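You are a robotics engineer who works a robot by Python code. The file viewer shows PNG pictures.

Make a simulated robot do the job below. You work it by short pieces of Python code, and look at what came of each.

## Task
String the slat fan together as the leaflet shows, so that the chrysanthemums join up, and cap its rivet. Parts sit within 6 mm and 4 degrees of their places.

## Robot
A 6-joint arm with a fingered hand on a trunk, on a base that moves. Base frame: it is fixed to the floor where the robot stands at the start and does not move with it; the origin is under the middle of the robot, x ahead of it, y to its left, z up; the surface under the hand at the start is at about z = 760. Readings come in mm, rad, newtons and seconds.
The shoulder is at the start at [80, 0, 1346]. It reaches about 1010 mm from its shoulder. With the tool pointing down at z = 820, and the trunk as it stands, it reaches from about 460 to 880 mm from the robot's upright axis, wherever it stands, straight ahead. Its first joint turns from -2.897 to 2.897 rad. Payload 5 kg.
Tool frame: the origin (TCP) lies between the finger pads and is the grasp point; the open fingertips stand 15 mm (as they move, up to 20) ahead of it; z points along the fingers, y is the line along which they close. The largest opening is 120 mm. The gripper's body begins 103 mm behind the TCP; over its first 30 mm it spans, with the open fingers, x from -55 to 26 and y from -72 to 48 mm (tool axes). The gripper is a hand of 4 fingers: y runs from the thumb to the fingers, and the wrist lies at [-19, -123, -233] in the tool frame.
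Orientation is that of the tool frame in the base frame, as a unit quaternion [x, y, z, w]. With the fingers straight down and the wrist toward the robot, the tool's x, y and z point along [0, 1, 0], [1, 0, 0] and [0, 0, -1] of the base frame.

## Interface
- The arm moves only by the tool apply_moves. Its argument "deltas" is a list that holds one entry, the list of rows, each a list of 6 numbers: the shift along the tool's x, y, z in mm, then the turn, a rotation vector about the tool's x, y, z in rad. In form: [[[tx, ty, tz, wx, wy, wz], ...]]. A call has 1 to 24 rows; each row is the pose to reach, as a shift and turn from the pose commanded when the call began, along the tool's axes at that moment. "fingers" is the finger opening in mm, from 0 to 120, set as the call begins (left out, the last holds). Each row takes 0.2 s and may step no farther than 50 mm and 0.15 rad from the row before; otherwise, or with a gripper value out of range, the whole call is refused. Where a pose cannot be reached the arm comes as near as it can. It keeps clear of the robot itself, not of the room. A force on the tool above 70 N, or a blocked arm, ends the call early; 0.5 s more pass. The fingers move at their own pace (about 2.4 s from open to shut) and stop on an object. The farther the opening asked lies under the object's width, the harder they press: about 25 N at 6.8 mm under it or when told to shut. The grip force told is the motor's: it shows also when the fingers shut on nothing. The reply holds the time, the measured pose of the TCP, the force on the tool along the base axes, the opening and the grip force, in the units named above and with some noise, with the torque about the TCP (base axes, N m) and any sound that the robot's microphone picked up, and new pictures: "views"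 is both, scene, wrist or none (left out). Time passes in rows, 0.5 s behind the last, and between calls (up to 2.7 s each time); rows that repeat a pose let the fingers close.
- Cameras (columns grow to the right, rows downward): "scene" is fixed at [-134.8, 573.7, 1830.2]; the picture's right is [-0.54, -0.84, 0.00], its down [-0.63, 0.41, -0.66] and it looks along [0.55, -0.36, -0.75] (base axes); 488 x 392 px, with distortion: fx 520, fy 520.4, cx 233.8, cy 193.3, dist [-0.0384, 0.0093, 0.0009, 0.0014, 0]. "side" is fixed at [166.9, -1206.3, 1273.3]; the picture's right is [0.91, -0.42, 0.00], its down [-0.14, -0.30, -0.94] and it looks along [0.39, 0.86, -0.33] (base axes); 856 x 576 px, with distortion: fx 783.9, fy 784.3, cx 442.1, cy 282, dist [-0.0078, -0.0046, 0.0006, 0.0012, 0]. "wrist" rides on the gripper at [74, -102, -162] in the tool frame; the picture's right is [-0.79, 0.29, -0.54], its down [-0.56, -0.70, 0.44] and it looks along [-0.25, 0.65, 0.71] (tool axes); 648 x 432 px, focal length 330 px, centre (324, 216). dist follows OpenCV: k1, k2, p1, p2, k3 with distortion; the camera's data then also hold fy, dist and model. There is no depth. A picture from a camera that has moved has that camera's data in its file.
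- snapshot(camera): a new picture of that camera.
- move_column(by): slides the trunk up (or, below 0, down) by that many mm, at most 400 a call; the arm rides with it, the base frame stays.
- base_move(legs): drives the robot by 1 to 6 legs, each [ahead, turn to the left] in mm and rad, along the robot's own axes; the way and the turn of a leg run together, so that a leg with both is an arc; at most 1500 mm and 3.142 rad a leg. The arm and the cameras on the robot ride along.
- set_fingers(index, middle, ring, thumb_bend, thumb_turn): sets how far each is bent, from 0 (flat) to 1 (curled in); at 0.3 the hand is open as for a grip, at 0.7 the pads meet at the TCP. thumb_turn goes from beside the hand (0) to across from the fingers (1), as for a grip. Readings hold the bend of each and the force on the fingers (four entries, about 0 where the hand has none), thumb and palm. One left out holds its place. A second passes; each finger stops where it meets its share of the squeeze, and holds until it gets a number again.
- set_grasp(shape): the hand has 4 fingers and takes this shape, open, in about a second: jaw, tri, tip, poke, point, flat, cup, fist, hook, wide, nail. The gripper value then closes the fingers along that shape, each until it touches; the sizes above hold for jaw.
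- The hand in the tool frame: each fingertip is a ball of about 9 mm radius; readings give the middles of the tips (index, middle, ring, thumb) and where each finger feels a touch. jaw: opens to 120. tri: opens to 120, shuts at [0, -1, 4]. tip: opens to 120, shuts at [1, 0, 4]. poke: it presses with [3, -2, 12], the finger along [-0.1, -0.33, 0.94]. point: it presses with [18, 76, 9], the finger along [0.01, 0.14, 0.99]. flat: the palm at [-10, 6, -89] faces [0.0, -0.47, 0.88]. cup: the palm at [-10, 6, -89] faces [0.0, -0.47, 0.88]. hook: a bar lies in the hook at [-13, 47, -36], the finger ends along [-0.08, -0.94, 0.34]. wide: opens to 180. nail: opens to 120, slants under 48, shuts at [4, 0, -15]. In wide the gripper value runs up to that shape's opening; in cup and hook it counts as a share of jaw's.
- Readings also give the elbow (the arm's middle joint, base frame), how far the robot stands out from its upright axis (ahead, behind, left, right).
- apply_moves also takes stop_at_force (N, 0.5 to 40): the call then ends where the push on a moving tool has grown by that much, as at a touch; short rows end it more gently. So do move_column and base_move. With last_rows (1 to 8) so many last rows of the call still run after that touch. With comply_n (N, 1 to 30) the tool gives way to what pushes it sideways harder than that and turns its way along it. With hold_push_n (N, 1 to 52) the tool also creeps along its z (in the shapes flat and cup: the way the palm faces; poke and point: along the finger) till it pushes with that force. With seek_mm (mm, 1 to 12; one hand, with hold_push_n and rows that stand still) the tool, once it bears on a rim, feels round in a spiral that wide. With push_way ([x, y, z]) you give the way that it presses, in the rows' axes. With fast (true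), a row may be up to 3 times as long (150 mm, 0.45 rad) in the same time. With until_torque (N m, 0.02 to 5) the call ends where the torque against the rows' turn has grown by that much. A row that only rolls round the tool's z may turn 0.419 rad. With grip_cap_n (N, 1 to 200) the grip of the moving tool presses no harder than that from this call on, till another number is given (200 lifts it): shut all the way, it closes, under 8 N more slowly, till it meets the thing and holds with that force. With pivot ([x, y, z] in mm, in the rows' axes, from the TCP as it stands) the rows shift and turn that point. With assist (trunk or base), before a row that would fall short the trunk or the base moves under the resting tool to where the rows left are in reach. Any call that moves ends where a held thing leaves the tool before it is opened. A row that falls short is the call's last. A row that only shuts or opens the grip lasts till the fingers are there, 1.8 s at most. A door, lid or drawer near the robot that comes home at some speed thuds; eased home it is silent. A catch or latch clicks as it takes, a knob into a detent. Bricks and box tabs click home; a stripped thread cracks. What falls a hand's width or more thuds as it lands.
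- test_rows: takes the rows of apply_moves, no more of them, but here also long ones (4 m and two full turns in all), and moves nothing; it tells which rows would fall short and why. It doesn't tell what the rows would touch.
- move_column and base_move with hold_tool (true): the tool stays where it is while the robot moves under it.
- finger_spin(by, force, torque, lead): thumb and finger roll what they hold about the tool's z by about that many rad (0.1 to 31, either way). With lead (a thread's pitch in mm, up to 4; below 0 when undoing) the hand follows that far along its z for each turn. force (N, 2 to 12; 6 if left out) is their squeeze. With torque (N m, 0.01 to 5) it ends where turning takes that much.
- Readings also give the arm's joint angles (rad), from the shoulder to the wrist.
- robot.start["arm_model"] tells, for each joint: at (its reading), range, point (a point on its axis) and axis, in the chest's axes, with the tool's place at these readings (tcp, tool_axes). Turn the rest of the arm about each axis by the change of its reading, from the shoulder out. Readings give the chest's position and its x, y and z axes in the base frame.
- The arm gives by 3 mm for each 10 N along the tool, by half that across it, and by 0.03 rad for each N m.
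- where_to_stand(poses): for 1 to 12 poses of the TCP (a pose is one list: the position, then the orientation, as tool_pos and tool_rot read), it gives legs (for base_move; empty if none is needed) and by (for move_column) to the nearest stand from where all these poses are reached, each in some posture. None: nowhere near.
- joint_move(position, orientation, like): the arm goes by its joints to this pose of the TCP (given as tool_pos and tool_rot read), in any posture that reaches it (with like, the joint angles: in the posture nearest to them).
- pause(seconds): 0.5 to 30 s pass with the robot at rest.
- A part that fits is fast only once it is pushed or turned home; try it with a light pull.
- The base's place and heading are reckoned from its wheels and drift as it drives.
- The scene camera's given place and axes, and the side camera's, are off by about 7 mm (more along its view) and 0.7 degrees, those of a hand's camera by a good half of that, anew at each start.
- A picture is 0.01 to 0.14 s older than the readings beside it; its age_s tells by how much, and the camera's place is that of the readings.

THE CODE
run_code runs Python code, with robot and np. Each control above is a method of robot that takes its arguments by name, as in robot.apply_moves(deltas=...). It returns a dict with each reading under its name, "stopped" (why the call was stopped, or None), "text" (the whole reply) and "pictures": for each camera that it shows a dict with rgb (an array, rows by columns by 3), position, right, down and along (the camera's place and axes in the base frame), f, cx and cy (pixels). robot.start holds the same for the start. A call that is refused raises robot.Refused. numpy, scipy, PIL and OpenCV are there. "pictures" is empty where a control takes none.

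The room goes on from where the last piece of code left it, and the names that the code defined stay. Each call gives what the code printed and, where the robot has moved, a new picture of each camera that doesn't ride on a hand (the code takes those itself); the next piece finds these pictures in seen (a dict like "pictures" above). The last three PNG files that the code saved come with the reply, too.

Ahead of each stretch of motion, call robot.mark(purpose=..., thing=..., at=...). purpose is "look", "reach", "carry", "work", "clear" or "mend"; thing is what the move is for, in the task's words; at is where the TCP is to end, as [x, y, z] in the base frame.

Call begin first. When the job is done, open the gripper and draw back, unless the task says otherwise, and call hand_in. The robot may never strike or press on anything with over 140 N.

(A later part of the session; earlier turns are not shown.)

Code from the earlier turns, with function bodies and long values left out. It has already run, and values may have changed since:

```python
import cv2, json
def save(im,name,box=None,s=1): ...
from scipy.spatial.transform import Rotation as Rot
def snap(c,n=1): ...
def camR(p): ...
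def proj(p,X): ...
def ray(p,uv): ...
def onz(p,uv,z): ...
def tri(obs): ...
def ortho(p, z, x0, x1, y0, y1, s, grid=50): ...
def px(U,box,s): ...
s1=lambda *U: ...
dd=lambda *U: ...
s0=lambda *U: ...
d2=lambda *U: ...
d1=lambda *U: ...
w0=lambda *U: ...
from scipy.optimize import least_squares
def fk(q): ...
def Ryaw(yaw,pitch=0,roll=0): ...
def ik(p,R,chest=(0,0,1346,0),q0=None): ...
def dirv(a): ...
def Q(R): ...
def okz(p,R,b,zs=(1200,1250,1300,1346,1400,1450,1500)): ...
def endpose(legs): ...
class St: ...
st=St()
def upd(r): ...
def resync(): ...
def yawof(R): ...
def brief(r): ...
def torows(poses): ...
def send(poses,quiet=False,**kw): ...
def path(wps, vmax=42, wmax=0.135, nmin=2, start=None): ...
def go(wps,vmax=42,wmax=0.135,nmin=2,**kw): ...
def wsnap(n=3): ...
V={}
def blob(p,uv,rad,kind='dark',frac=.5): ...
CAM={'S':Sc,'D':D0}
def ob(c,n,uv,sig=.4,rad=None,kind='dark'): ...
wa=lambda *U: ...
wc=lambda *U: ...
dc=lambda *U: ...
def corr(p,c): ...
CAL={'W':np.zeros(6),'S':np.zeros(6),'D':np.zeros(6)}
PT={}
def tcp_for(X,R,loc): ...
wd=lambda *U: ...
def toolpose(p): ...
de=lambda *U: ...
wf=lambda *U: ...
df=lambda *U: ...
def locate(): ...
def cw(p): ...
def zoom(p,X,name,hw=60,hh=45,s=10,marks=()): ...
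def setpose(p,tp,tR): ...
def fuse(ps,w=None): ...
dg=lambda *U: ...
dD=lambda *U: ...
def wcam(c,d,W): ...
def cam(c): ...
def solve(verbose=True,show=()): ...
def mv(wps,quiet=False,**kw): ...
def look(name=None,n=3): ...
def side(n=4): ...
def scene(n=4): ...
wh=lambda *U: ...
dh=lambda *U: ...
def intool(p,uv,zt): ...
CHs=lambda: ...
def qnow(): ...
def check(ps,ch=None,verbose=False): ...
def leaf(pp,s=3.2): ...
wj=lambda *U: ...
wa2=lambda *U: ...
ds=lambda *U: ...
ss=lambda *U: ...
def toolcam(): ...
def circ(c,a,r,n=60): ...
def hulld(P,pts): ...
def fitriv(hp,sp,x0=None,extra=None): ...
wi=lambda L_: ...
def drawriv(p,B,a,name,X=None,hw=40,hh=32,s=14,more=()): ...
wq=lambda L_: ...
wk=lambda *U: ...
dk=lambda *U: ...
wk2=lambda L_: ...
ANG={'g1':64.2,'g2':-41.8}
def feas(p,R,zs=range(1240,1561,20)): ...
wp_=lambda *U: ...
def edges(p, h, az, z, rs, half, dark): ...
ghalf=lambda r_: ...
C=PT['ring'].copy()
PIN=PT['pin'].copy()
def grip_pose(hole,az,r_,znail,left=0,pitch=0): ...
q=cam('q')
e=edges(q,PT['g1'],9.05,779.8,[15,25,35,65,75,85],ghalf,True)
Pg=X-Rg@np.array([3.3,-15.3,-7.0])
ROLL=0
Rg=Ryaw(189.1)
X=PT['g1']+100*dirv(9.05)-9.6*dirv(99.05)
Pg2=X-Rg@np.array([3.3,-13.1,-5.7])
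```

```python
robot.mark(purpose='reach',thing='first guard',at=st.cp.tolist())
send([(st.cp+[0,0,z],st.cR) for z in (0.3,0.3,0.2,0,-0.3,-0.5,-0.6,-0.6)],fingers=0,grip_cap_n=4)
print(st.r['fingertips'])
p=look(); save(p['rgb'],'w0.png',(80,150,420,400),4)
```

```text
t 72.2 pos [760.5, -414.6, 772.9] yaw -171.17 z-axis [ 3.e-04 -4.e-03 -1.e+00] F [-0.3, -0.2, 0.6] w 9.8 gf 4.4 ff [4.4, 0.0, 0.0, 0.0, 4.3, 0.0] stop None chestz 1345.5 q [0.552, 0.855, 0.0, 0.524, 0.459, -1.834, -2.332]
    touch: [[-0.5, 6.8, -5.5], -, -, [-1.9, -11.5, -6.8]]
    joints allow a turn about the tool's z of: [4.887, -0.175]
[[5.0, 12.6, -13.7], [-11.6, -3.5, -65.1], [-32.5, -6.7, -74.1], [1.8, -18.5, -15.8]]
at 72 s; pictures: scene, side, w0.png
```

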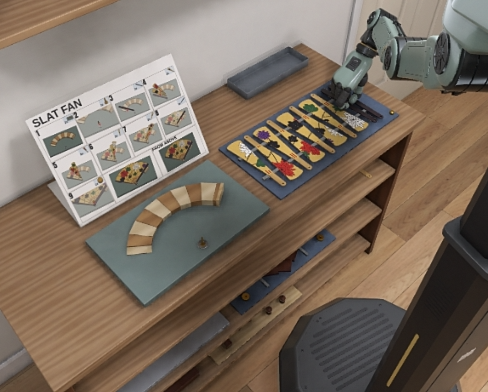

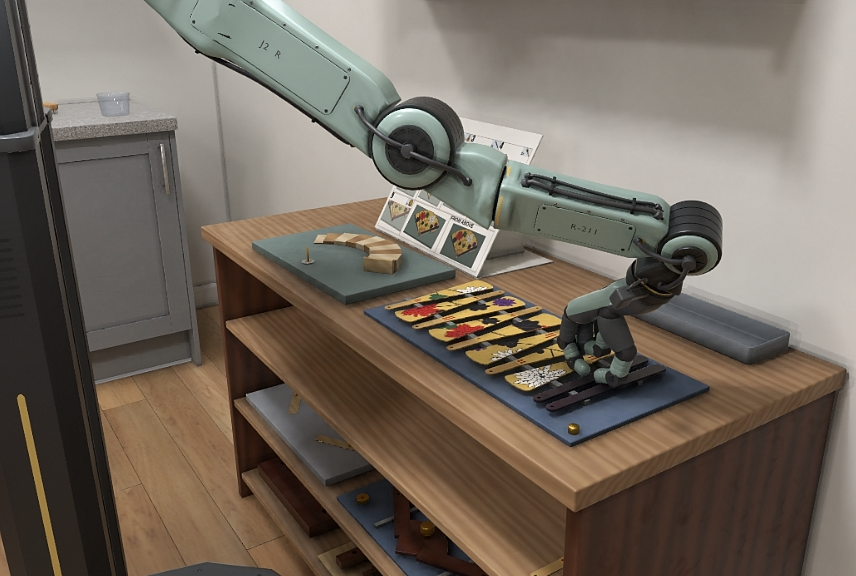

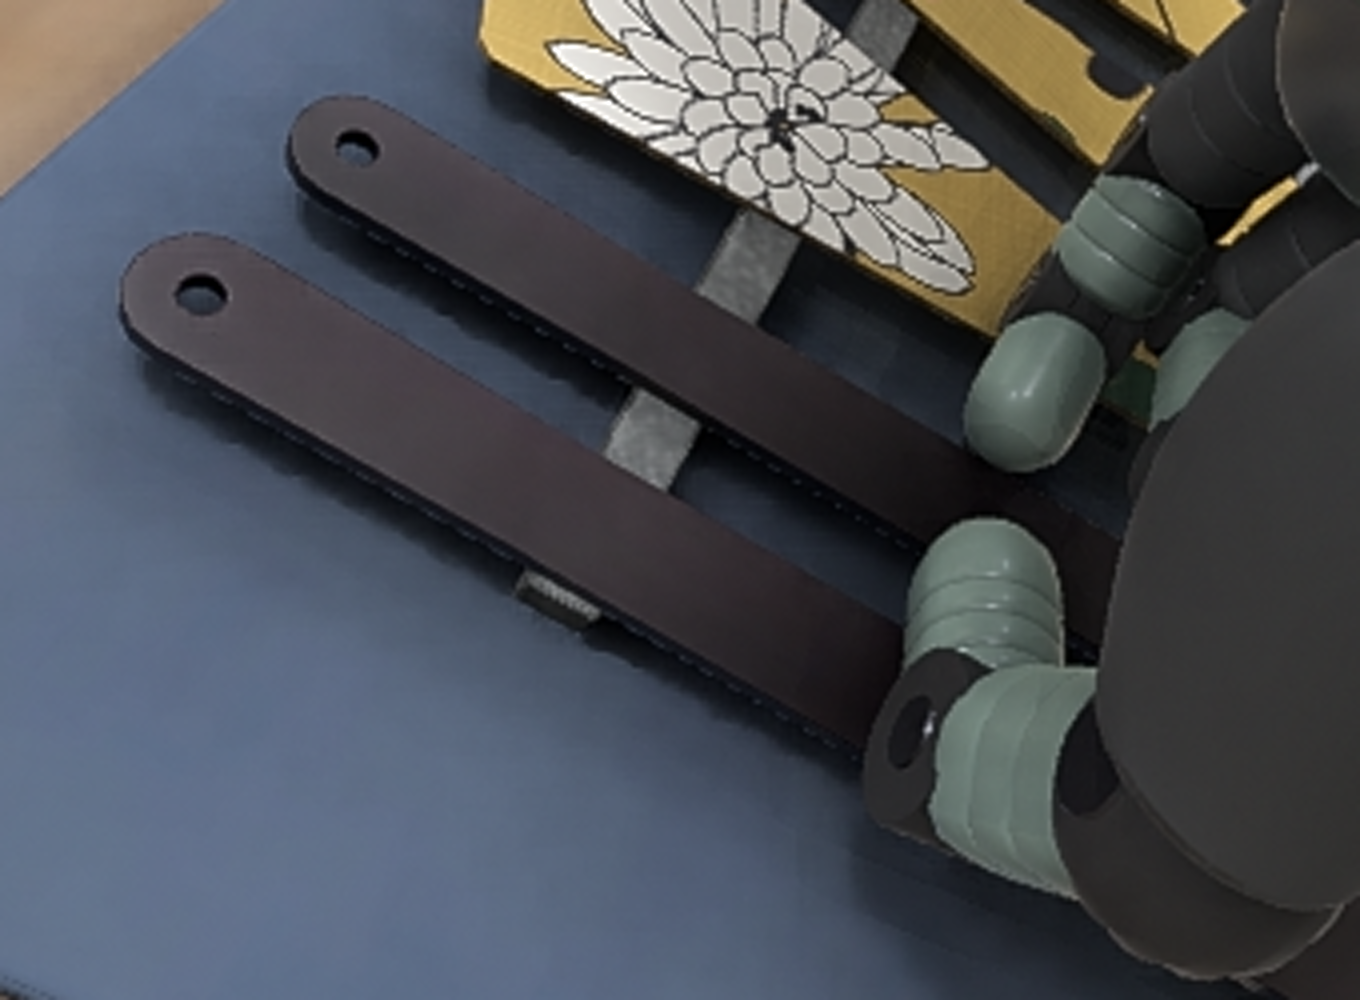

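```python
send([(st.cp+[0,0,z],st.cR) for z in (-1,-2,-2,-2)],fingers=0,grip_cap_n=4)
print(st.r['fingertips'])
```

```text
t 73.1 pos [760.5, -414.7, 772.6] yaw -171.17 z-axis [ 3.e-04 -4.e-03 -1.e+00] F [-1.4, 0.1, 4.4] w 10.4 gf 4.3 ff [5.6, 0.1, 0.0, 0.0, 6.7, 0.1] stop None chestz 1345.8 q [0.552, 0.859, 0.0, 0.515, 0.457, -1.829, -2.334]
    mean force: [-0.06, -0.04, 4.34]
    touch: [[-0.4, 6.3, -5.9], -, -, [-0.9, -13.1, -7.6]]
    joints allow a turn about the tool's z of: [4.887, 0.0]
[[5.0, 12.6, -13.7], [-11.6, -3.5, -65.1], [-32.5, -6.7, -74.1], [1.6, -18.4, -16.7]]
at 73 s; pictures: scene, side
```

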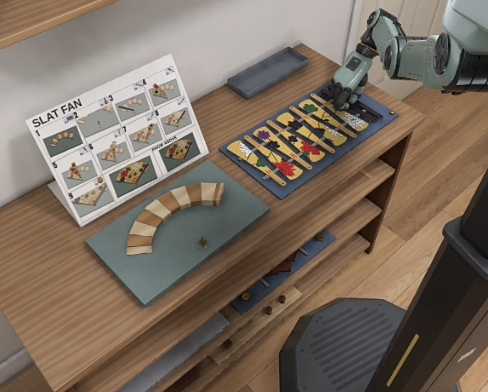

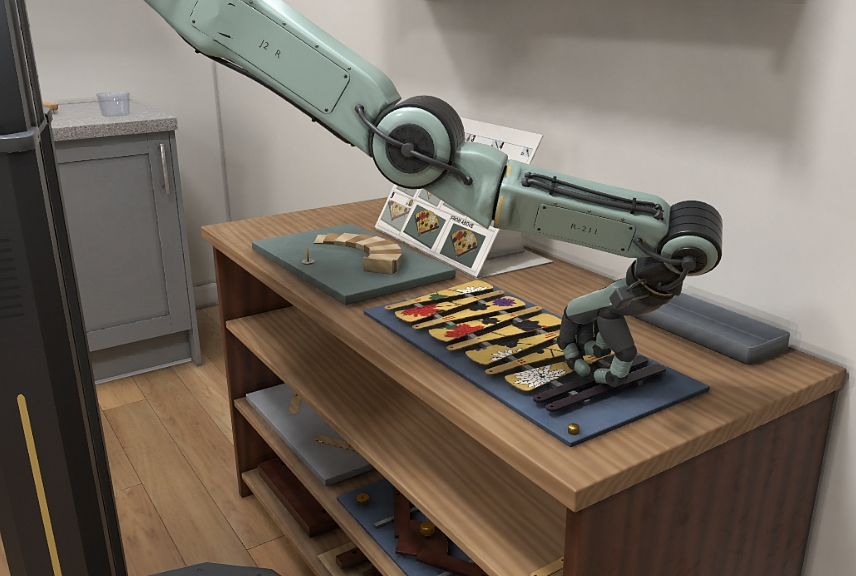

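```python
robot.mark(purpose='carry',thing='first guard',at=(st.cp+[0,0,22]).tolist())
send([(st.cp+[0,0,z],st.cR) for z in (1,2,3,6,12,18,22)],fingers=0,grip_cap_n=8)
print(st.r['fingertips'])
p=look('r'); save(p['rgb'],'w0.png',(80,130,420,380),4)
Dd=side(); zoom(Dd,st.cp,'d.png',90,50,7);
```

```text
t 75.0 pos [761.1, -414.4, 791.9] yaw -171.17 z-axis [ 3.e-04 -4.e-03 -1.e+00] F [0.2, 0.5, -0.1] w 9.4 gf 7.8 ff [6.4, 0.0, 0.1, 0.0, 6.3, 0.1] stop None chestz 1345.8 q [0.552, 0.819, 0.0, 0.658, 0.473, -1.92, -2.286]
    touch: [[0.2, 6.9, -5.6], -, -, [-2.0, -11.5, -6.2]]
    joints allow a turn about the tool's z of: [4.189, -0.349]
[[5.0, 12.6, -13.7], [-10.9, -2.0, -69.0], [-33.1, -4.4, -78.1], [3.0, -18.0, -15.9]]
d.png box (502, 317) s 7
at 75 s; pictures: scene, side, w0.png, d.png
```

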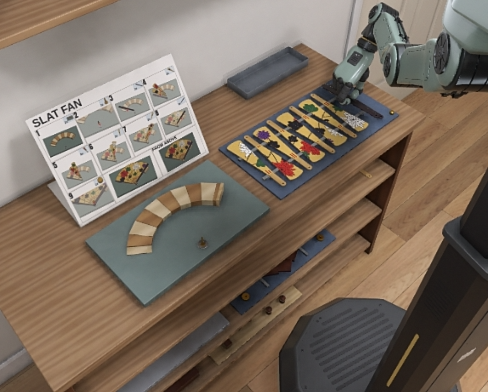

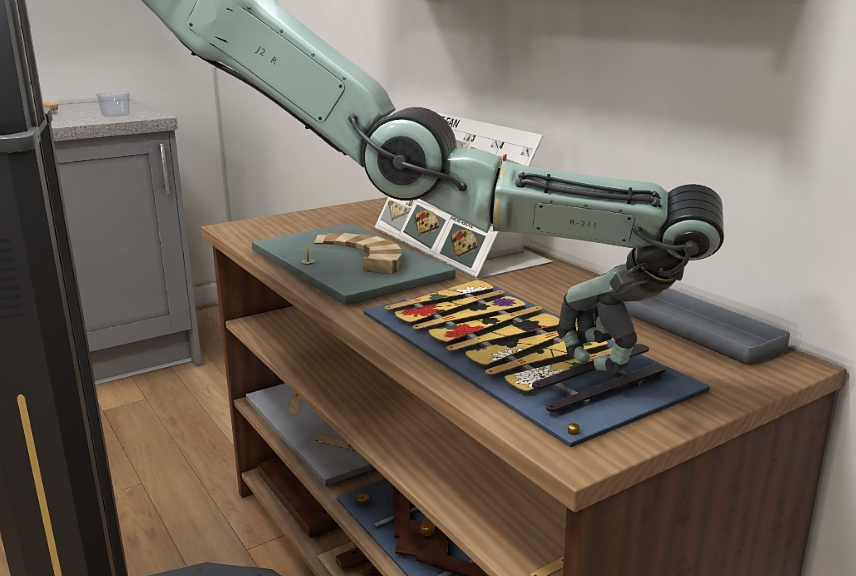

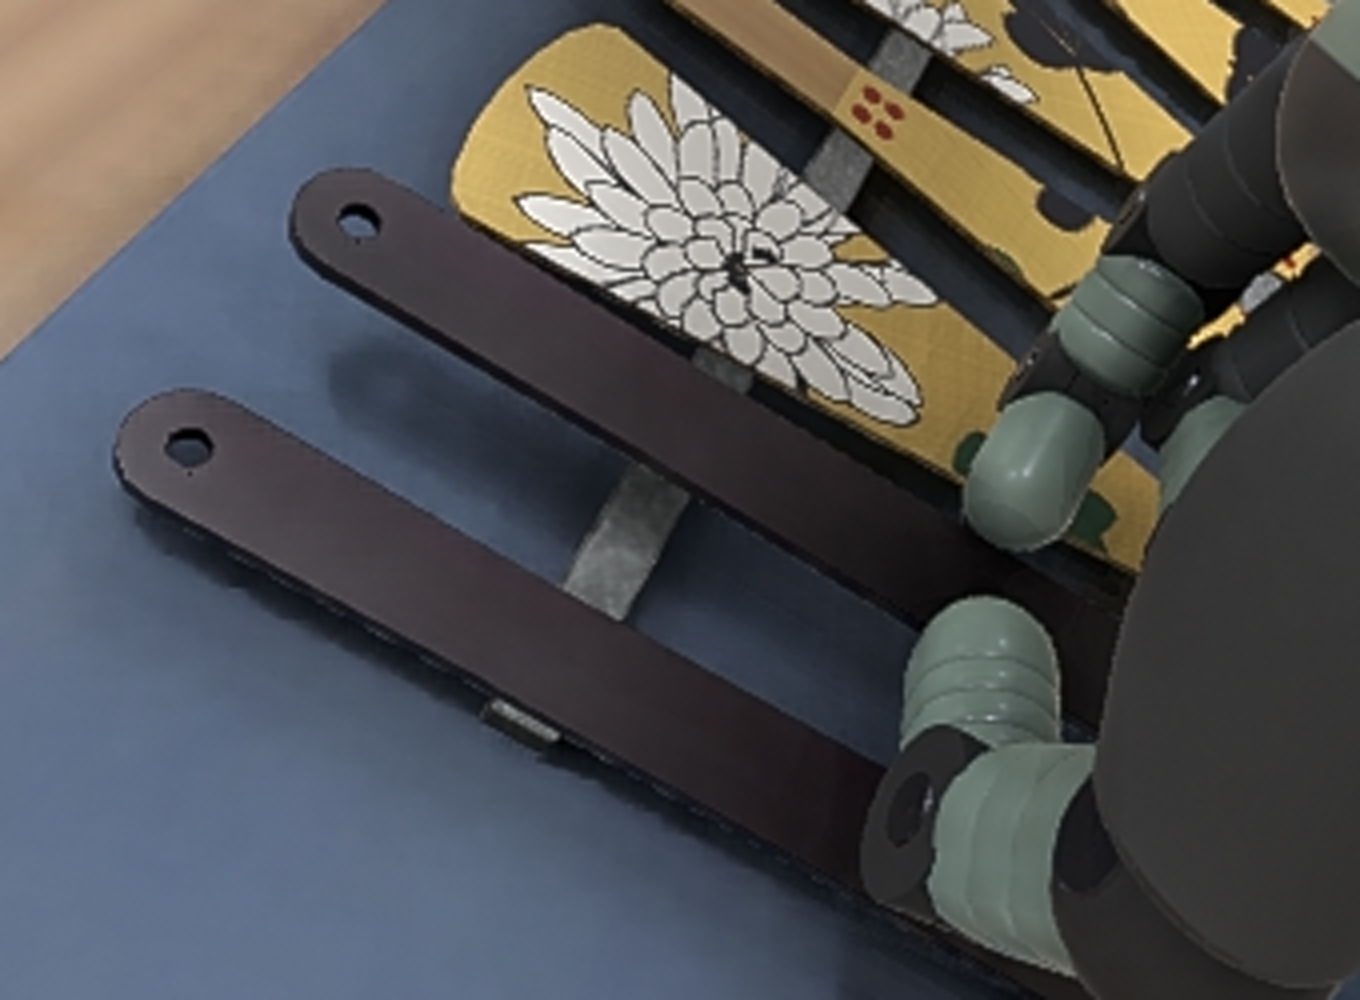

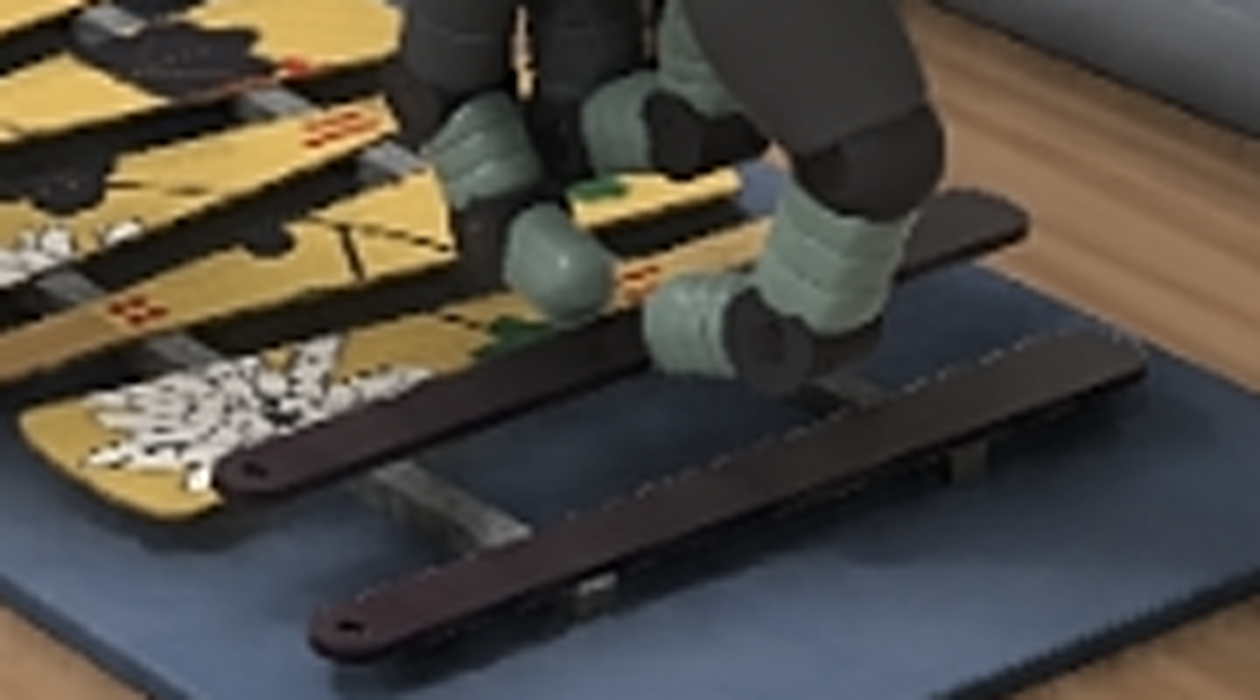

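```python
def pnp(p,obs,sp=.6,sr=2.0,verbose=True):
    # refine a hand picture's pose against known points: obs = (X, uv, sigma)
    base=setpose(p,p['P'],p['RR'])
    def mk(d): return corr(setpose(p,p['P']+d[:3],cv2.Rodrigues(np.array(d[3:])/1000)[0]@p['RR']),CAL['W'])
    def f(d):
        c=mk(d); return np.r_[d[:3]/sp,d[3:]/sr,np.concatenate([(proj(c,X)-uv)/s for X,uv,s in obs])]
    s=least_squares(f,np.zeros(6),loss='soft_l1',f_scale=2); c=mk(s.x)
    if verbose: print('pnp',s.x.round(2),'res',[(proj(c,X)-uv).round(1).tolist() for X,uv,_ in obs])
    return c
def lmk(p,names):
    out=[]
    for n in names:
        u=proj(p,PT[n]); d=np.linalg.norm(PT[n]-p['position']); rad=max(2.3,1.55*330*(2.4 if n[0]=='h' else 2.0)/d)
        if 8<u[0]<640 and 8<u[1]<424: out.append((PT[n],blob(p,u,rad,'red' if n[0]=='d' else 'dark'),.3))
    return out
def totool(p,X): return p['RR'].T@(np.array(X)-p['P'])
pr=pnp(p,lmk(p,['h4','h1','d1']))
X,e=tri([(pr,px((358,220),(80,130),4)),(Dd,px((254,470),(502,317),7))]); print(X,e,totool(pr,X))
for zt in (-8,-7,-6): print(intool(pr,px((358,220),(80,130),4),zt).round(2))
HT=intool(pr,px((358,220),(80,130),4),-7.2)
def place_pose(ang,zhole,HT,yawoff=0,pitch=0):
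    R=Ryaw(ang+180+yawoff,pitch); return np.r_[PIN[:2],zhole]-R@HT,R
yo=np.degrees(np.arctan2(HT[1]+2.3,HT[0]+1)); print('part yaw in hand',yo)
Ph,Rh=place_pose(ANG['g1']+1,PIN[2]+3.7+15,HT,yo)
wps=[(np.array([745,-390,825.]),Ryaw(183,-10)),(np.array([680,-130,860.]),Ryaw(178,-16)),(np.array([625,170,860.]),Ryaw(215,-4)),(Ph,Rh)]
ps=path(wps); o=check(ps,verbose=True); print(Ph)
```

```text
pnp [-0.73 -0.64 -0.67 -1.75 -0.23  0.86] res [[-0.1, -0.1], [-0.0, -0.1], [-0.1, 0.3]]
[ 658.55584646 -435.15492757  799.43426024] [array([ 0.1, -0.4]), array([0.1, 0.1])] [103.29175182  -5.28677815  -8.2883602 ]
[103.24  -5.33  -8.  ]
[103.43  -4.7   -7.  ]
[103.61  -4.07  -6.  ]
part yaw in hand -1.3846816768774253
[[ 0.56  0.74  0.85  0.52 -1.98 -2.24  0.  ]
 [ 0.59  0.61  1.11  0.62 -2.01 -2.15  7.75]
 [ 0.58  0.47  1.38  0.7  -2.01 -2.04 15.78]
 [ 0.54  0.37  1.56  0.74 -2.01 -1.95 18.66]
 [ 0.49  0.29  1.7   0.76 -2.01 -1.86 16.48]
 [ 0.43  0.23  1.81  0.77 -2.01 -1.78 11.05]
 [ 0.36  0.18  1.9   0.78 -2.01 -1.7   3.16]
 [ 0.28  0.13  1.98  0.76 -1.97 -1.62  0.  ]
 [ 0.19  0.08  2.05  0.74 -1.93 -1.56  0.  ]
 [ 0.08  0.09  2.05  0.73 -1.94 -1.53  0.  ]
 [-0.03  0.1   2.03  0.72 -1.96 -1.5   0.  ]
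 [-0.14  0.13  2.    0.72 -1.97 -1.47  0.  ]
 [-0.24  0.16  1.96  0.71 -1.97 -1.45  0.  ]
 [-0.35  0.21  1.9   0.71 -1.98 -1.43  0.  ]
 [-0.44  0.26  1.82  0.71 -1.98 -1.42  0.  ]
 [-0.53  0.32  1.73  0.72 -1.98 -1.42  0.  ]
 [-0.62  0.38  1.62  0.71 -1.98 -1.47  0.  ]
 [-0.7   0.46  1.48  0.69 -1.96 -1.53  0.  ]
 [-0.78  0.54  1.32  0.67 -1.94 -1.62  0.  ]
 [-0.84  0.61  1.15  0.65 -1.9  -1.7   0.  ]
 [-0.86  0.66  1.06  0.64 -1.88 -1.74  0.  ]]
max err 18.7 qmin [-0.86  0.08  0.85  0.52 -2.01 -2.24] qmax [ 0.59  0.74  2.05  0.78 -1.88 -1.42]
[580.99650024 331.5865373  824.96542384]
at 75 s; pictures: none, as the robot has not moved
```

```python
HT=intool(pr,px((358,220),(80,130),4),-7.8); yo=np.degrees(np.arctan2(HT[1]+2.3,HT[0]+1))
Ph,Rh=place_pose(ANG['g1']+1,PIN[2]+3.7+15,HT,yo)
ch=(183.3,-142.9,1405.8,-0.0715)
s_=(st.cp+[0,0,60],st.cR)
wps=[(np.array([735,-350,852.]),Ryaw(181,-9)),(np.array([670,-110,855.]),Ryaw(185,-9)),(np.array([622,170,852.]),Ryaw(215,-2)),(Ph,Rh)]
ps=path(wps,start=s_); o=check(ps,ch,verbose=True); print(Ph,yawof(Rh))
print([ (P_+R_@HT).round().tolist() for P_,R_ in ps[-8:]])
```

```text
[[ 0.55  0.71  0.87  0.53 -1.97 -2.22  0.  ]
 [ 0.55  0.55  1.16  0.61 -1.99 -2.11  0.  ]
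 [ 0.52  0.42  1.37  0.67 -1.99 -2.02  0.  ]
 [ 0.47  0.34  1.49  0.68 -2.   -1.96  0.  ]
 [ 0.41  0.27  1.6   0.7  -2.   -1.89  0.  ]
 [ 0.34  0.21  1.68  0.71 -1.99 -1.83  0.  ]
 [ 0.26  0.16  1.76  0.71 -1.96 -1.76  0.  ]
 [ 0.17  0.11  1.82  0.71 -1.92 -1.69  0.  ]
 [ 0.07  0.09  1.84  0.7  -1.91 -1.65  0.  ]
 [-0.03  0.1   1.84  0.69 -1.91 -1.62  0.  ]
 [-0.14  0.12  1.81  0.69 -1.9  -1.59  0.  ]
 [-0.25  0.14  1.78  0.68 -1.89 -1.56  0.  ]
 [-0.35  0.18  1.72  0.68 -1.88 -1.54  0.  ]
 [-0.44  0.23  1.66  0.68 -1.87 -1.53  0.  ]
 [-0.53  0.29  1.57  0.67 -1.85 -1.53  0.  ]
 [-0.62  0.36  1.46  0.67 -1.85 -1.57  0.  ]
 [-0.7   0.43  1.32  0.66 -1.83 -1.64  0.  ]
 [-0.78  0.53  1.14  0.64 -1.8  -1.72  0.  ]
 [-0.84  0.62  0.96  0.63 -1.75 -1.81  0.  ]
 [-0.86  0.67  0.85  0.62 -1.72 -1.85  0.  ]]
max err 0.0 qmin [-0.86  0.09  0.85  0.53 -2.   -2.22] qmax [ 0.55  0.71  1.84  0.71 -1.72 -1.53]
[580.95392549 331.50256798 824.36542384] -116.3936099826267
[[547.0, 32.0, 854.0], [544.0, 66.0, 855.0], [541.0, 101.0, 856.0], [540.0, 133.0, 855.0], [539.0, 164.0, 849.0], [539.0, 197.0, 842.0], [540.0, 223.0, 836.0], [540.0, 237.0, 832.0]]
at 75 s; pictures: none, as the robot has not moved
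```

```python
robot.mark(purpose='carry',thing='first guard',at=Ph.tolist())
r=upd(robot.move_column(by=60)); brief(r); st.cp=st.cp+[0,0,60]
wps=[(np.array([735,-350,845.]),Ryaw(178,-12)),(np.array([670,-110,850.]),Ryaw(183,-11)),(np.array([622,170,850.]),Ryaw(215,-2)),(Ph,Rh)]
ps=path(wps,vmax=38); o=check(ps)
t=robot.test_rows(deltas=[torows(ps)])['text']; print(t)
if 'fall short' not in t:
    mv(wps,vmax=38)
    p=look('s'); save(p['rgb'],'w0.png',None,2)
    zoom(p,PIN,'w.png',50,40,12,[PIN,C,p['P']+p['RR']@HT])
    Dd=side(8); zoom(Dd,PIN+[20,0,5],'d.png',36,28,16,[PIN,p['P']+p['RR']@HT]);
```

```text
t 76.3 pos [760.1, -413.9, 850.2] yaw -171.17 z-axis [ 3.e-04 -4.e-03 -1.e+00] F [0.3, 0.5, -0.5] w 9.5 gf 8.0 ff [6.9, 0.0, 0.0, 0.0, 6.8, 0.1] stop None chestz 1405.7 q [0.552, 0.819, 0.0, 0.658, 0.471, -1.922, -2.286]
    touch: [[-0.3, 6.9, -5.8], -, -, [-1.5, -10.8, -6.5]]
max err 0.0 qmin [-0.86  0.06  0.83  0.52 -1.97 -2.23] qmax [ 0.57  0.73  1.86  0.71 -1.72 -1.53]
every row is in reach
fingertips at the last pose, as now bent (base frame): [[570.0, 333.0, 834.0], [591.0, 341.0, 889.0], [603.0, 359.0, 898.0], [598.0, 320.0, 836.0]]
t 81.4 pos [583.9, 332.6, 821.7] yaw -116.40 z-axis [ 8.0e-04 -8.9e-03 -1.0e+00] F [0.1, -0.2, 0.6] w 9.6 gf 7.9 ff [7.9, 0.0, 0.1, 0.0, 7.8, 0.0] stop None chestz 1404.8 q [-0.864, 0.681, 0.0, 0.829, 0.609, -1.716, -1.859]
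    touch: [[-1.4, 7.3, -6.0], -, -, [0.3, -10.8, -6.7]]
    joints allow a turn about the tool's z of: [4.014, -0.349]
   cmd [581.  331.5 824.4] read-cmd [ 2.9  1.1 -2.7]
w.png box (111, 158) s 12
d.png box (280, 215) s 16
at 81 s; pictures: scene, side, w0.png, w.png, d.png
```

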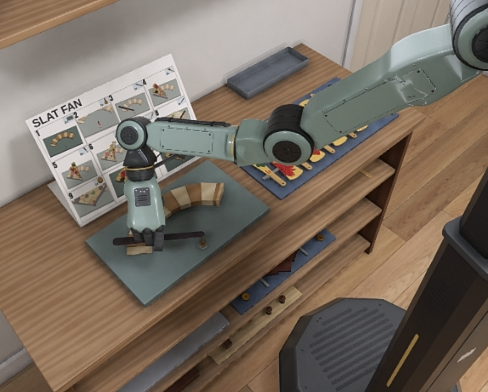

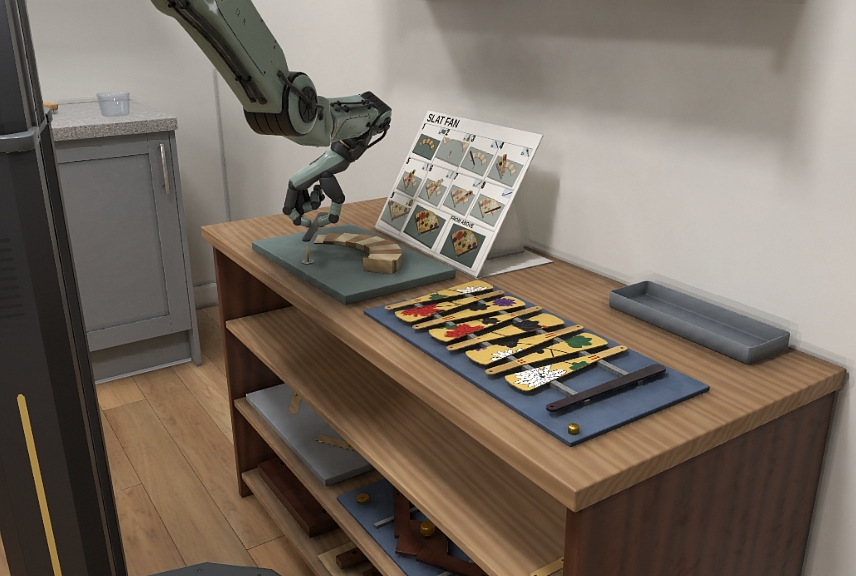

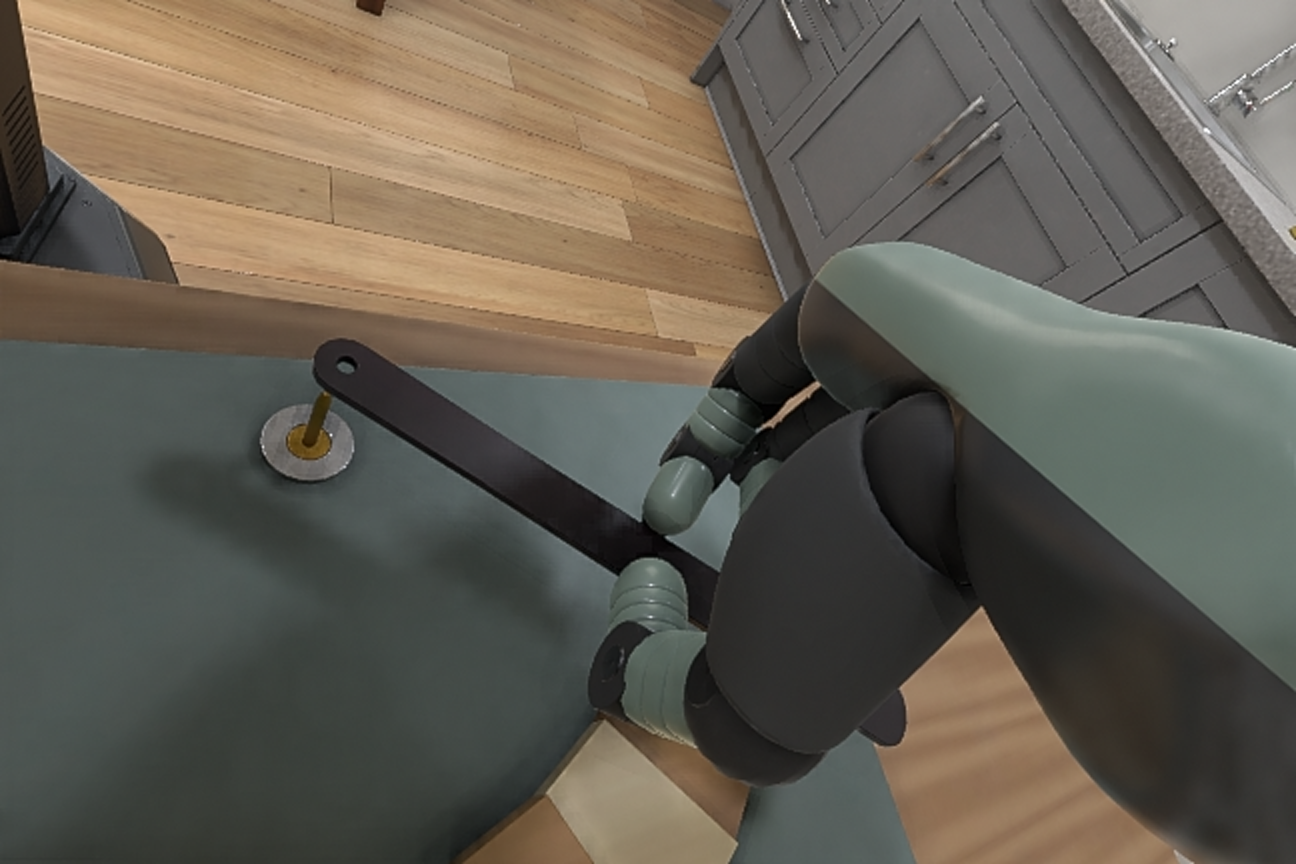

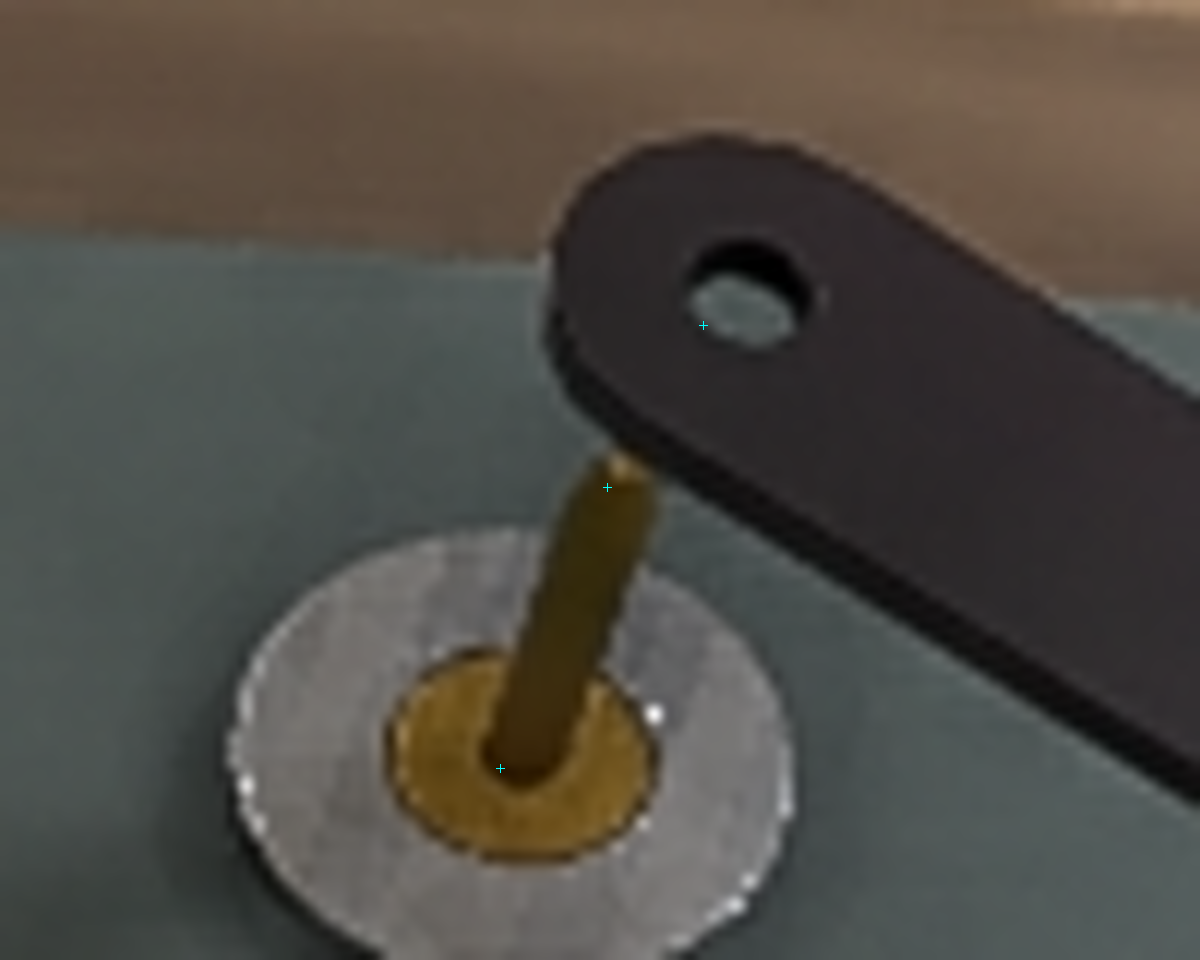

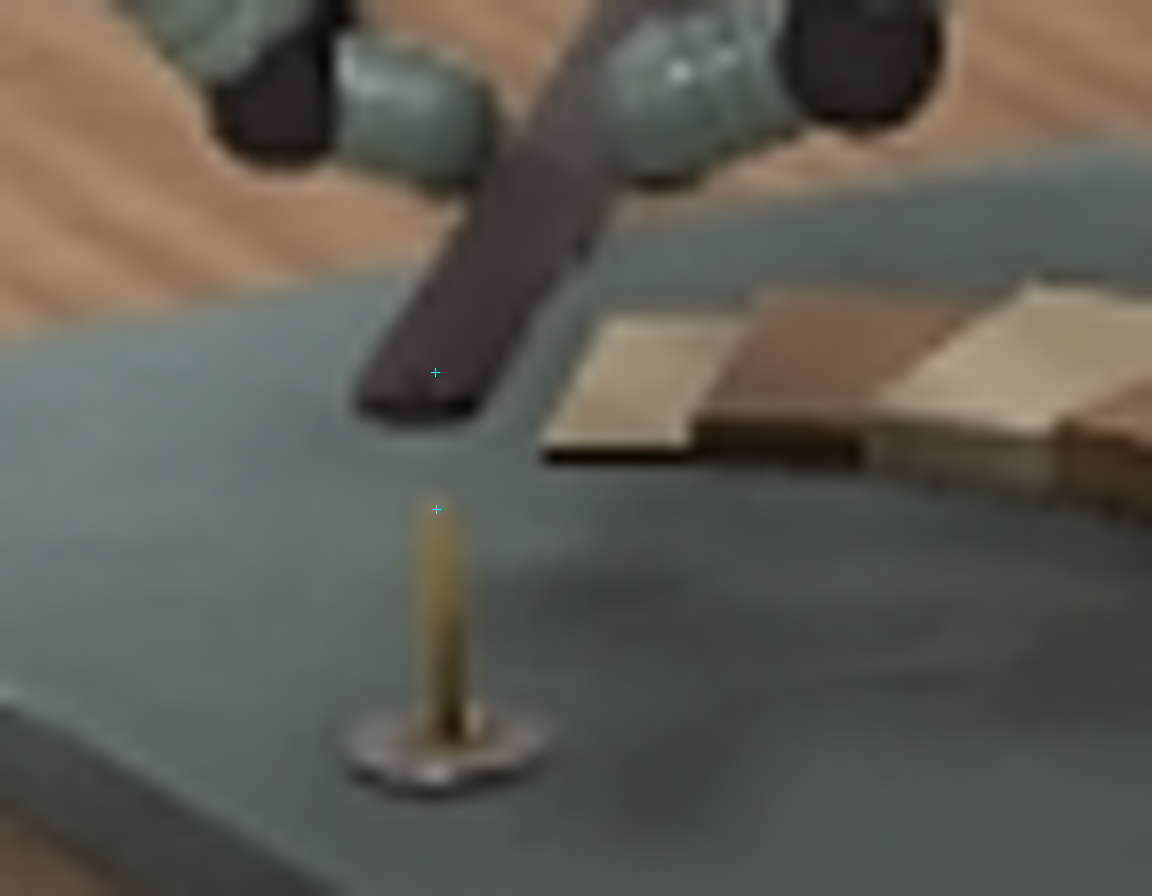

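```python
ws=lambda *U:px(U,(111,158),12); dS=lambda *U:px(U,(280,215),16)
CAM['s']=setpose(V['s'],*fuse([toolpose(V['s']),(V['s']['tp'],V['s']['tR'])]))
ob('s','ring',ws(522,755),.25); ob('s','pin',ws(622,460),.3)
ob('s','si2',w0(604,718),.7); ob('s','si3',w0(545,795),.7)
ob('s','Hs',ws(750,295),.25); ob('D','Hs',dS(424,388),.35)
solve(False,show=('ring','pin','Hs','si2','si3'))
C=PT['ring'].copy(); PIN=PT['pin'].copy(); s=cam('s')
print('hole-pin',PT['Hs']-PIN,'in tool',totool(s,PT['Hs']),'pose',s['P'],s['P']-st.cp,np.degrees(Rot.from_matrix(s['RR']@st.cR.T).as_rotvec()))
def width_depth(p,uvh,az,zs,rs,half,wtrue):
    for z in zs:
        h=onz(p,uvh,z); e=edges(p,h,az,z,rs,half,True); print(z,h.round(1),(e[:,2]-e[:,1]).round(2),((e[:,2]+e[:,1])/2).round(2))
save(ortho(s,PT['Hs'][2],500,640,210,360,7,10),'o.png')
```

```text
cost 83.3 n 316
{'W': array([ 1.8,  0.8, -4.6,  0. ,  1.2, -2.8]), 'S': array([ 6.9, -9.2,  2.5,  7.9,  9.7,  2.8]), 'D': array([ -5.1,   2.6, -10.1,  10.1,  -4.6,  -3.7])} sdW [0.5 0.4 0.5 1.5 1.5 1.2]
{'a': [0.1, -0.5, -0.6, 0.1, 0.5, -0.7], 'b': [-0.4, 0.4, -0.4, 0.4, 0.9, -0.1], 'c': [0.0, -0.3, -0.1, -0.1, 0.1, 0.7], 'd': [-0.1, 0.0, 1.4, 0.8, -0.2, 0.9], 'e': [-0.4, 0.0, 0.0, 0.0, 0.1, -0.1], 'f': [0.5, -0.3, -0.1, -0.2, -0.0, -1.3], 'g': [-0.1, 0.2, -0.2, -0.0, 0.3, -0.3], 'h': [-0.1, -0.2, -0.1, -0.3, 0.1, 0.3], 'j': [0.3, 0.0, -0.6, -1.4, 1.1, 0.3], 'k': [-0.1, 0.6, -0.5, 0.6, -0.1, -0.3], 'o': [-0.2, -0.1, 0.4, 0.1, 0.0, 0.0], 'p': [0.3, 0.4, 0.7, 2.1, -1.5, 0.3], 'q': [0.2, 0.1, 0.4, 1.6, 0.7, 1.6], 's': [0.0, -0.7, -0.1, -0.7, 0.5, -0.5]}
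Hs [539.2 239.6 828.8] [0.6 0.4 0.8] [('s', [-0.0, 0.0]), ('D', [-0.3, -0.2])]
pin [539.8 237.1 813.8] [0.4 0.4 0.5] [('p', [-0.4, 0.2]), ('D', [0.1, -0.0]), ('o', [0.8, 0.4]), ('s', [0.2, 0.2])]
ring [539.8 237.1 783.3] [0.4 0.4 0.5] [('j', [0.3, -0.1]), ('S', [0.2, 0.0]), ('k', [0.0, -0.2]), ('D', [0.0, 0.1]), ('p', [0.2, 0.0]), ('o', [-1.4, -0.9]), ('s', [-0.2, -0.3])]
si2 [623.6 333.1 787.9] [0.5 0.7 0.6] [('j', [-0.3, -0.0]), ('S', [-0.6, 0.6]), ('D', [-0.4, -0.2]), ('k', [0.4, 0.6]), ('p', [0.1, -0.4]), ('s', [-0.4, 0.5])]
si3 [643.3 311.3 790.1] [0.5 0.6 0.6] [('j', [-0.1, -0.2]), ('S', [0.2, -0.1]), ('D', [-0.5, 0.1]), ('k', [-0.3, 0.6]), ('p', [0.7, -0.4]), ('s', [-0.1, 0.1])]
hole-pin [-0.58634314  2.4665122  15.04166716] in tool [102.98698881  -2.09750604  -7.19504505] pose [583.26018057 332.63430946 820.75318603] [ 2.30625508  1.13174148 -3.61223781] [-0.53800553 -0.03172014 -0.07205403]
at 81 s; pictures: o.png
```

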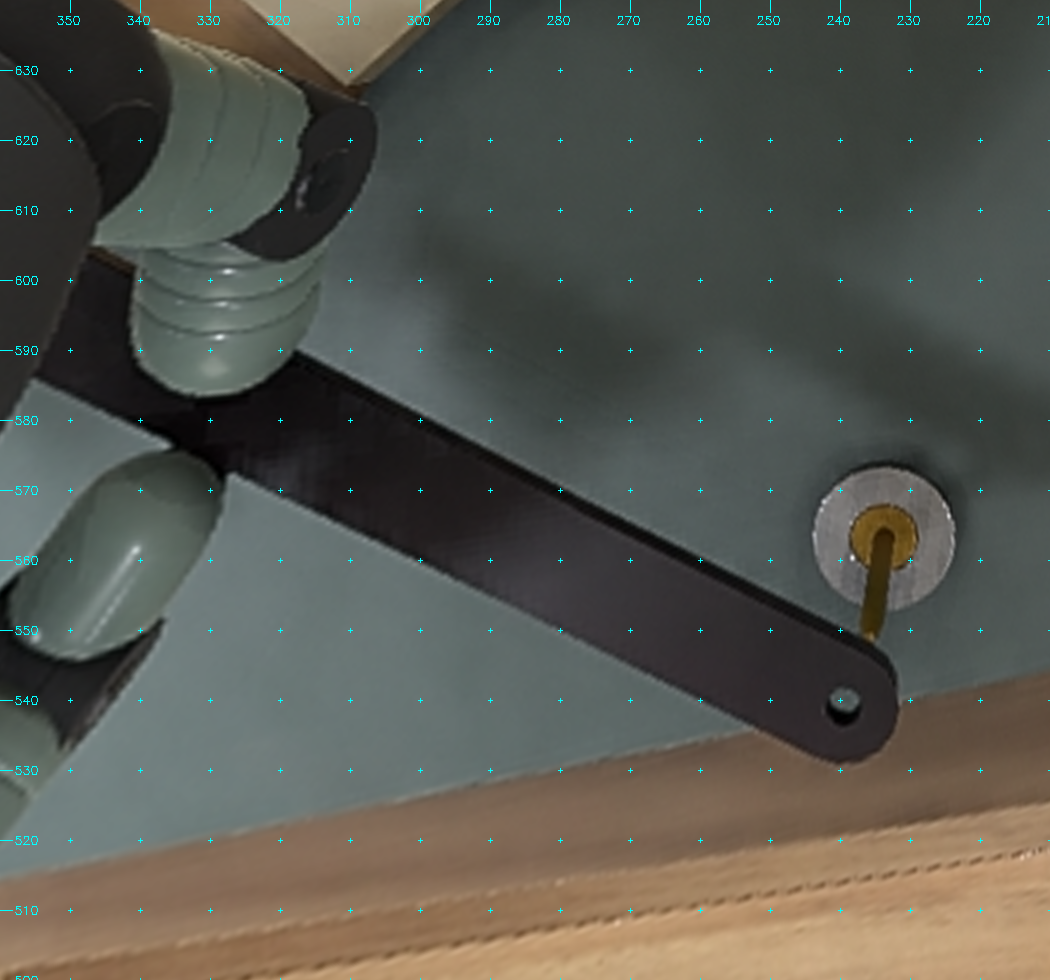

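```python
def nudge(P,R,g=.4,gr=.3):
    # pull my record of the commanded pose toward a measured pose
    st.cp=st.cp+g*(P-st.cp); st.cR=Rot.from_rotvec(gr*Rot.from_matrix(R@st.cR.T).as_rotvec()).as_matrix()@st.cR
class Loc:
    def __init__(s,P,R): s.dP=st.cp-P; s.dR=R.T@st.cR; s.dRw=st.cR@R.T
    def __call__(s,P,R): return np.array(P)+s.dP,s.dRw@R
nudge(s['P'],s['RR'],.8,.6)
LC=Loc(s['P'],s['RR']); HT=totool(s,PT['Hs']); Rd=Ryaw(65+180)
def hole_at(z,dxy=(0,0)): return LC(np.r_[PIN[:2]+dxy,z]-Rd@HT,Rd)
robot.mark(purpose='carry',thing='first guard',at=hole_at(787)[0].tolist())
send([hole_at(PIN[2]+z) for z in (12,8,5.5,4,2.5,1,0.3)])
p=look(); zoom(p,PIN,'w.png',36,30,14,[PIN]);
```

```text
t 82.9 pos [582.9, 331.3, 805.7] yaw -115.16 z-axis [ 0.0046  0.0077 -1.    ] F [0.7, 0.0, -0.2] w 9.6 gf 8.5 ff [7.9, 0.0, 0.1, 0.1, 7.9, 0.1] stop None chestz 1404.9 q [-0.862, 0.684, 0.0, 0.782, 0.609, -1.681, -1.913]
    touch: [[-1.1, 6.9, -6.2], -, -, [-0.8, -10.8, -6.1]]
    joints allow a turn about the tool's z of: [4.014, -0.175]
w.png box (137, 151) s 14
at 83 s; pictures: scene, side, w.png
```

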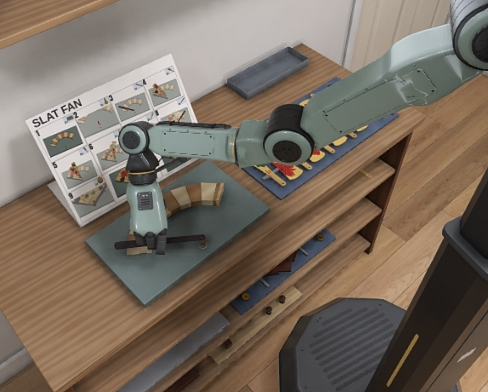

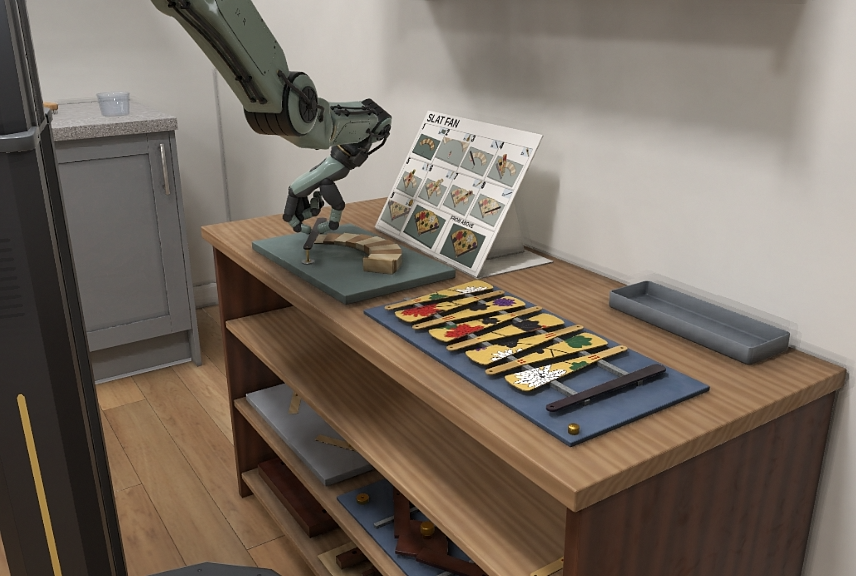

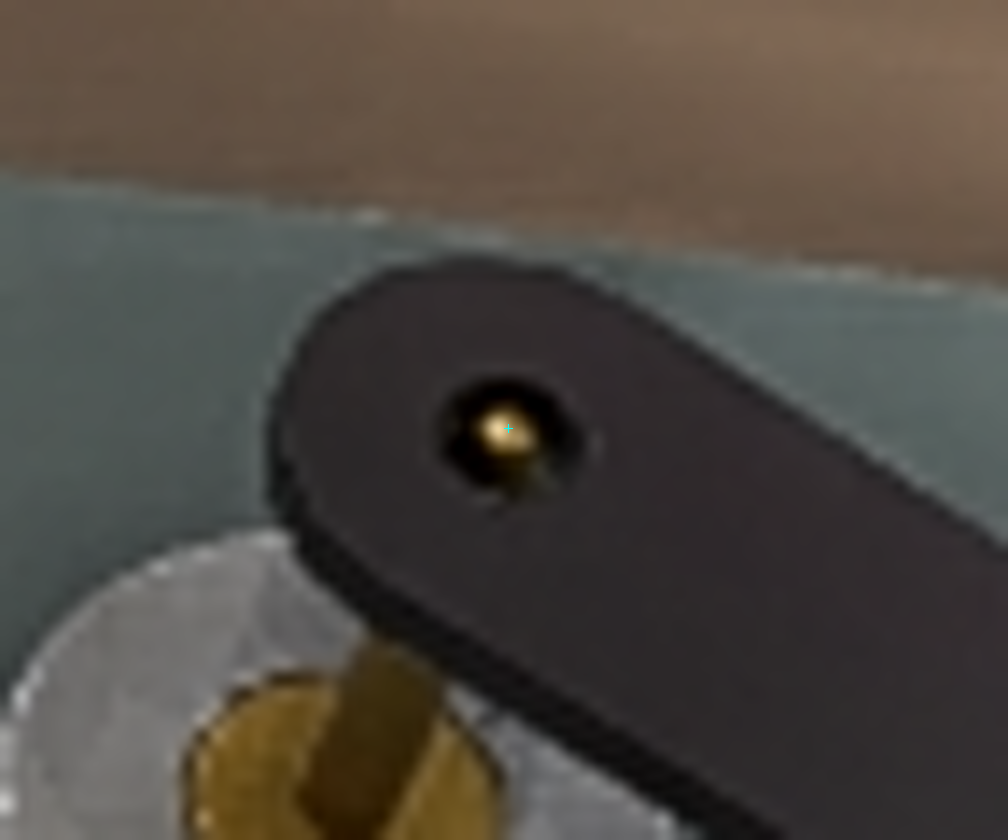

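```python
send([hole_at(z) for z in (810,803,796,791,788.3,787.0,786.7)])
p=look('t'); save(p['rgb'],'w0.png',(80,130,500,432),3)
```

```text
t 84.5 pos [584.0, 330.0, 779.7] yaw -115.16 z-axis [ 0.0046  0.0077 -1.    ] F [-0.1, -0.1, 3.0] w 10.0 gf 8.7 ff [8.7, 0.0, 0.1, 0.1, 8.7, 0.1] stop None chestz 1404.9 q [-0.86, 0.724, 0.0, 0.621, 0.604, -1.583, -1.983]
    touch: [[-1.4, 6.8, -6.8], -, -, [-1.0, -11.3, -6.1]]
    joints allow a turn about the tool's z of: [3.84, 0.0]
at 85 s; pictures: scene, side, w0.png
```

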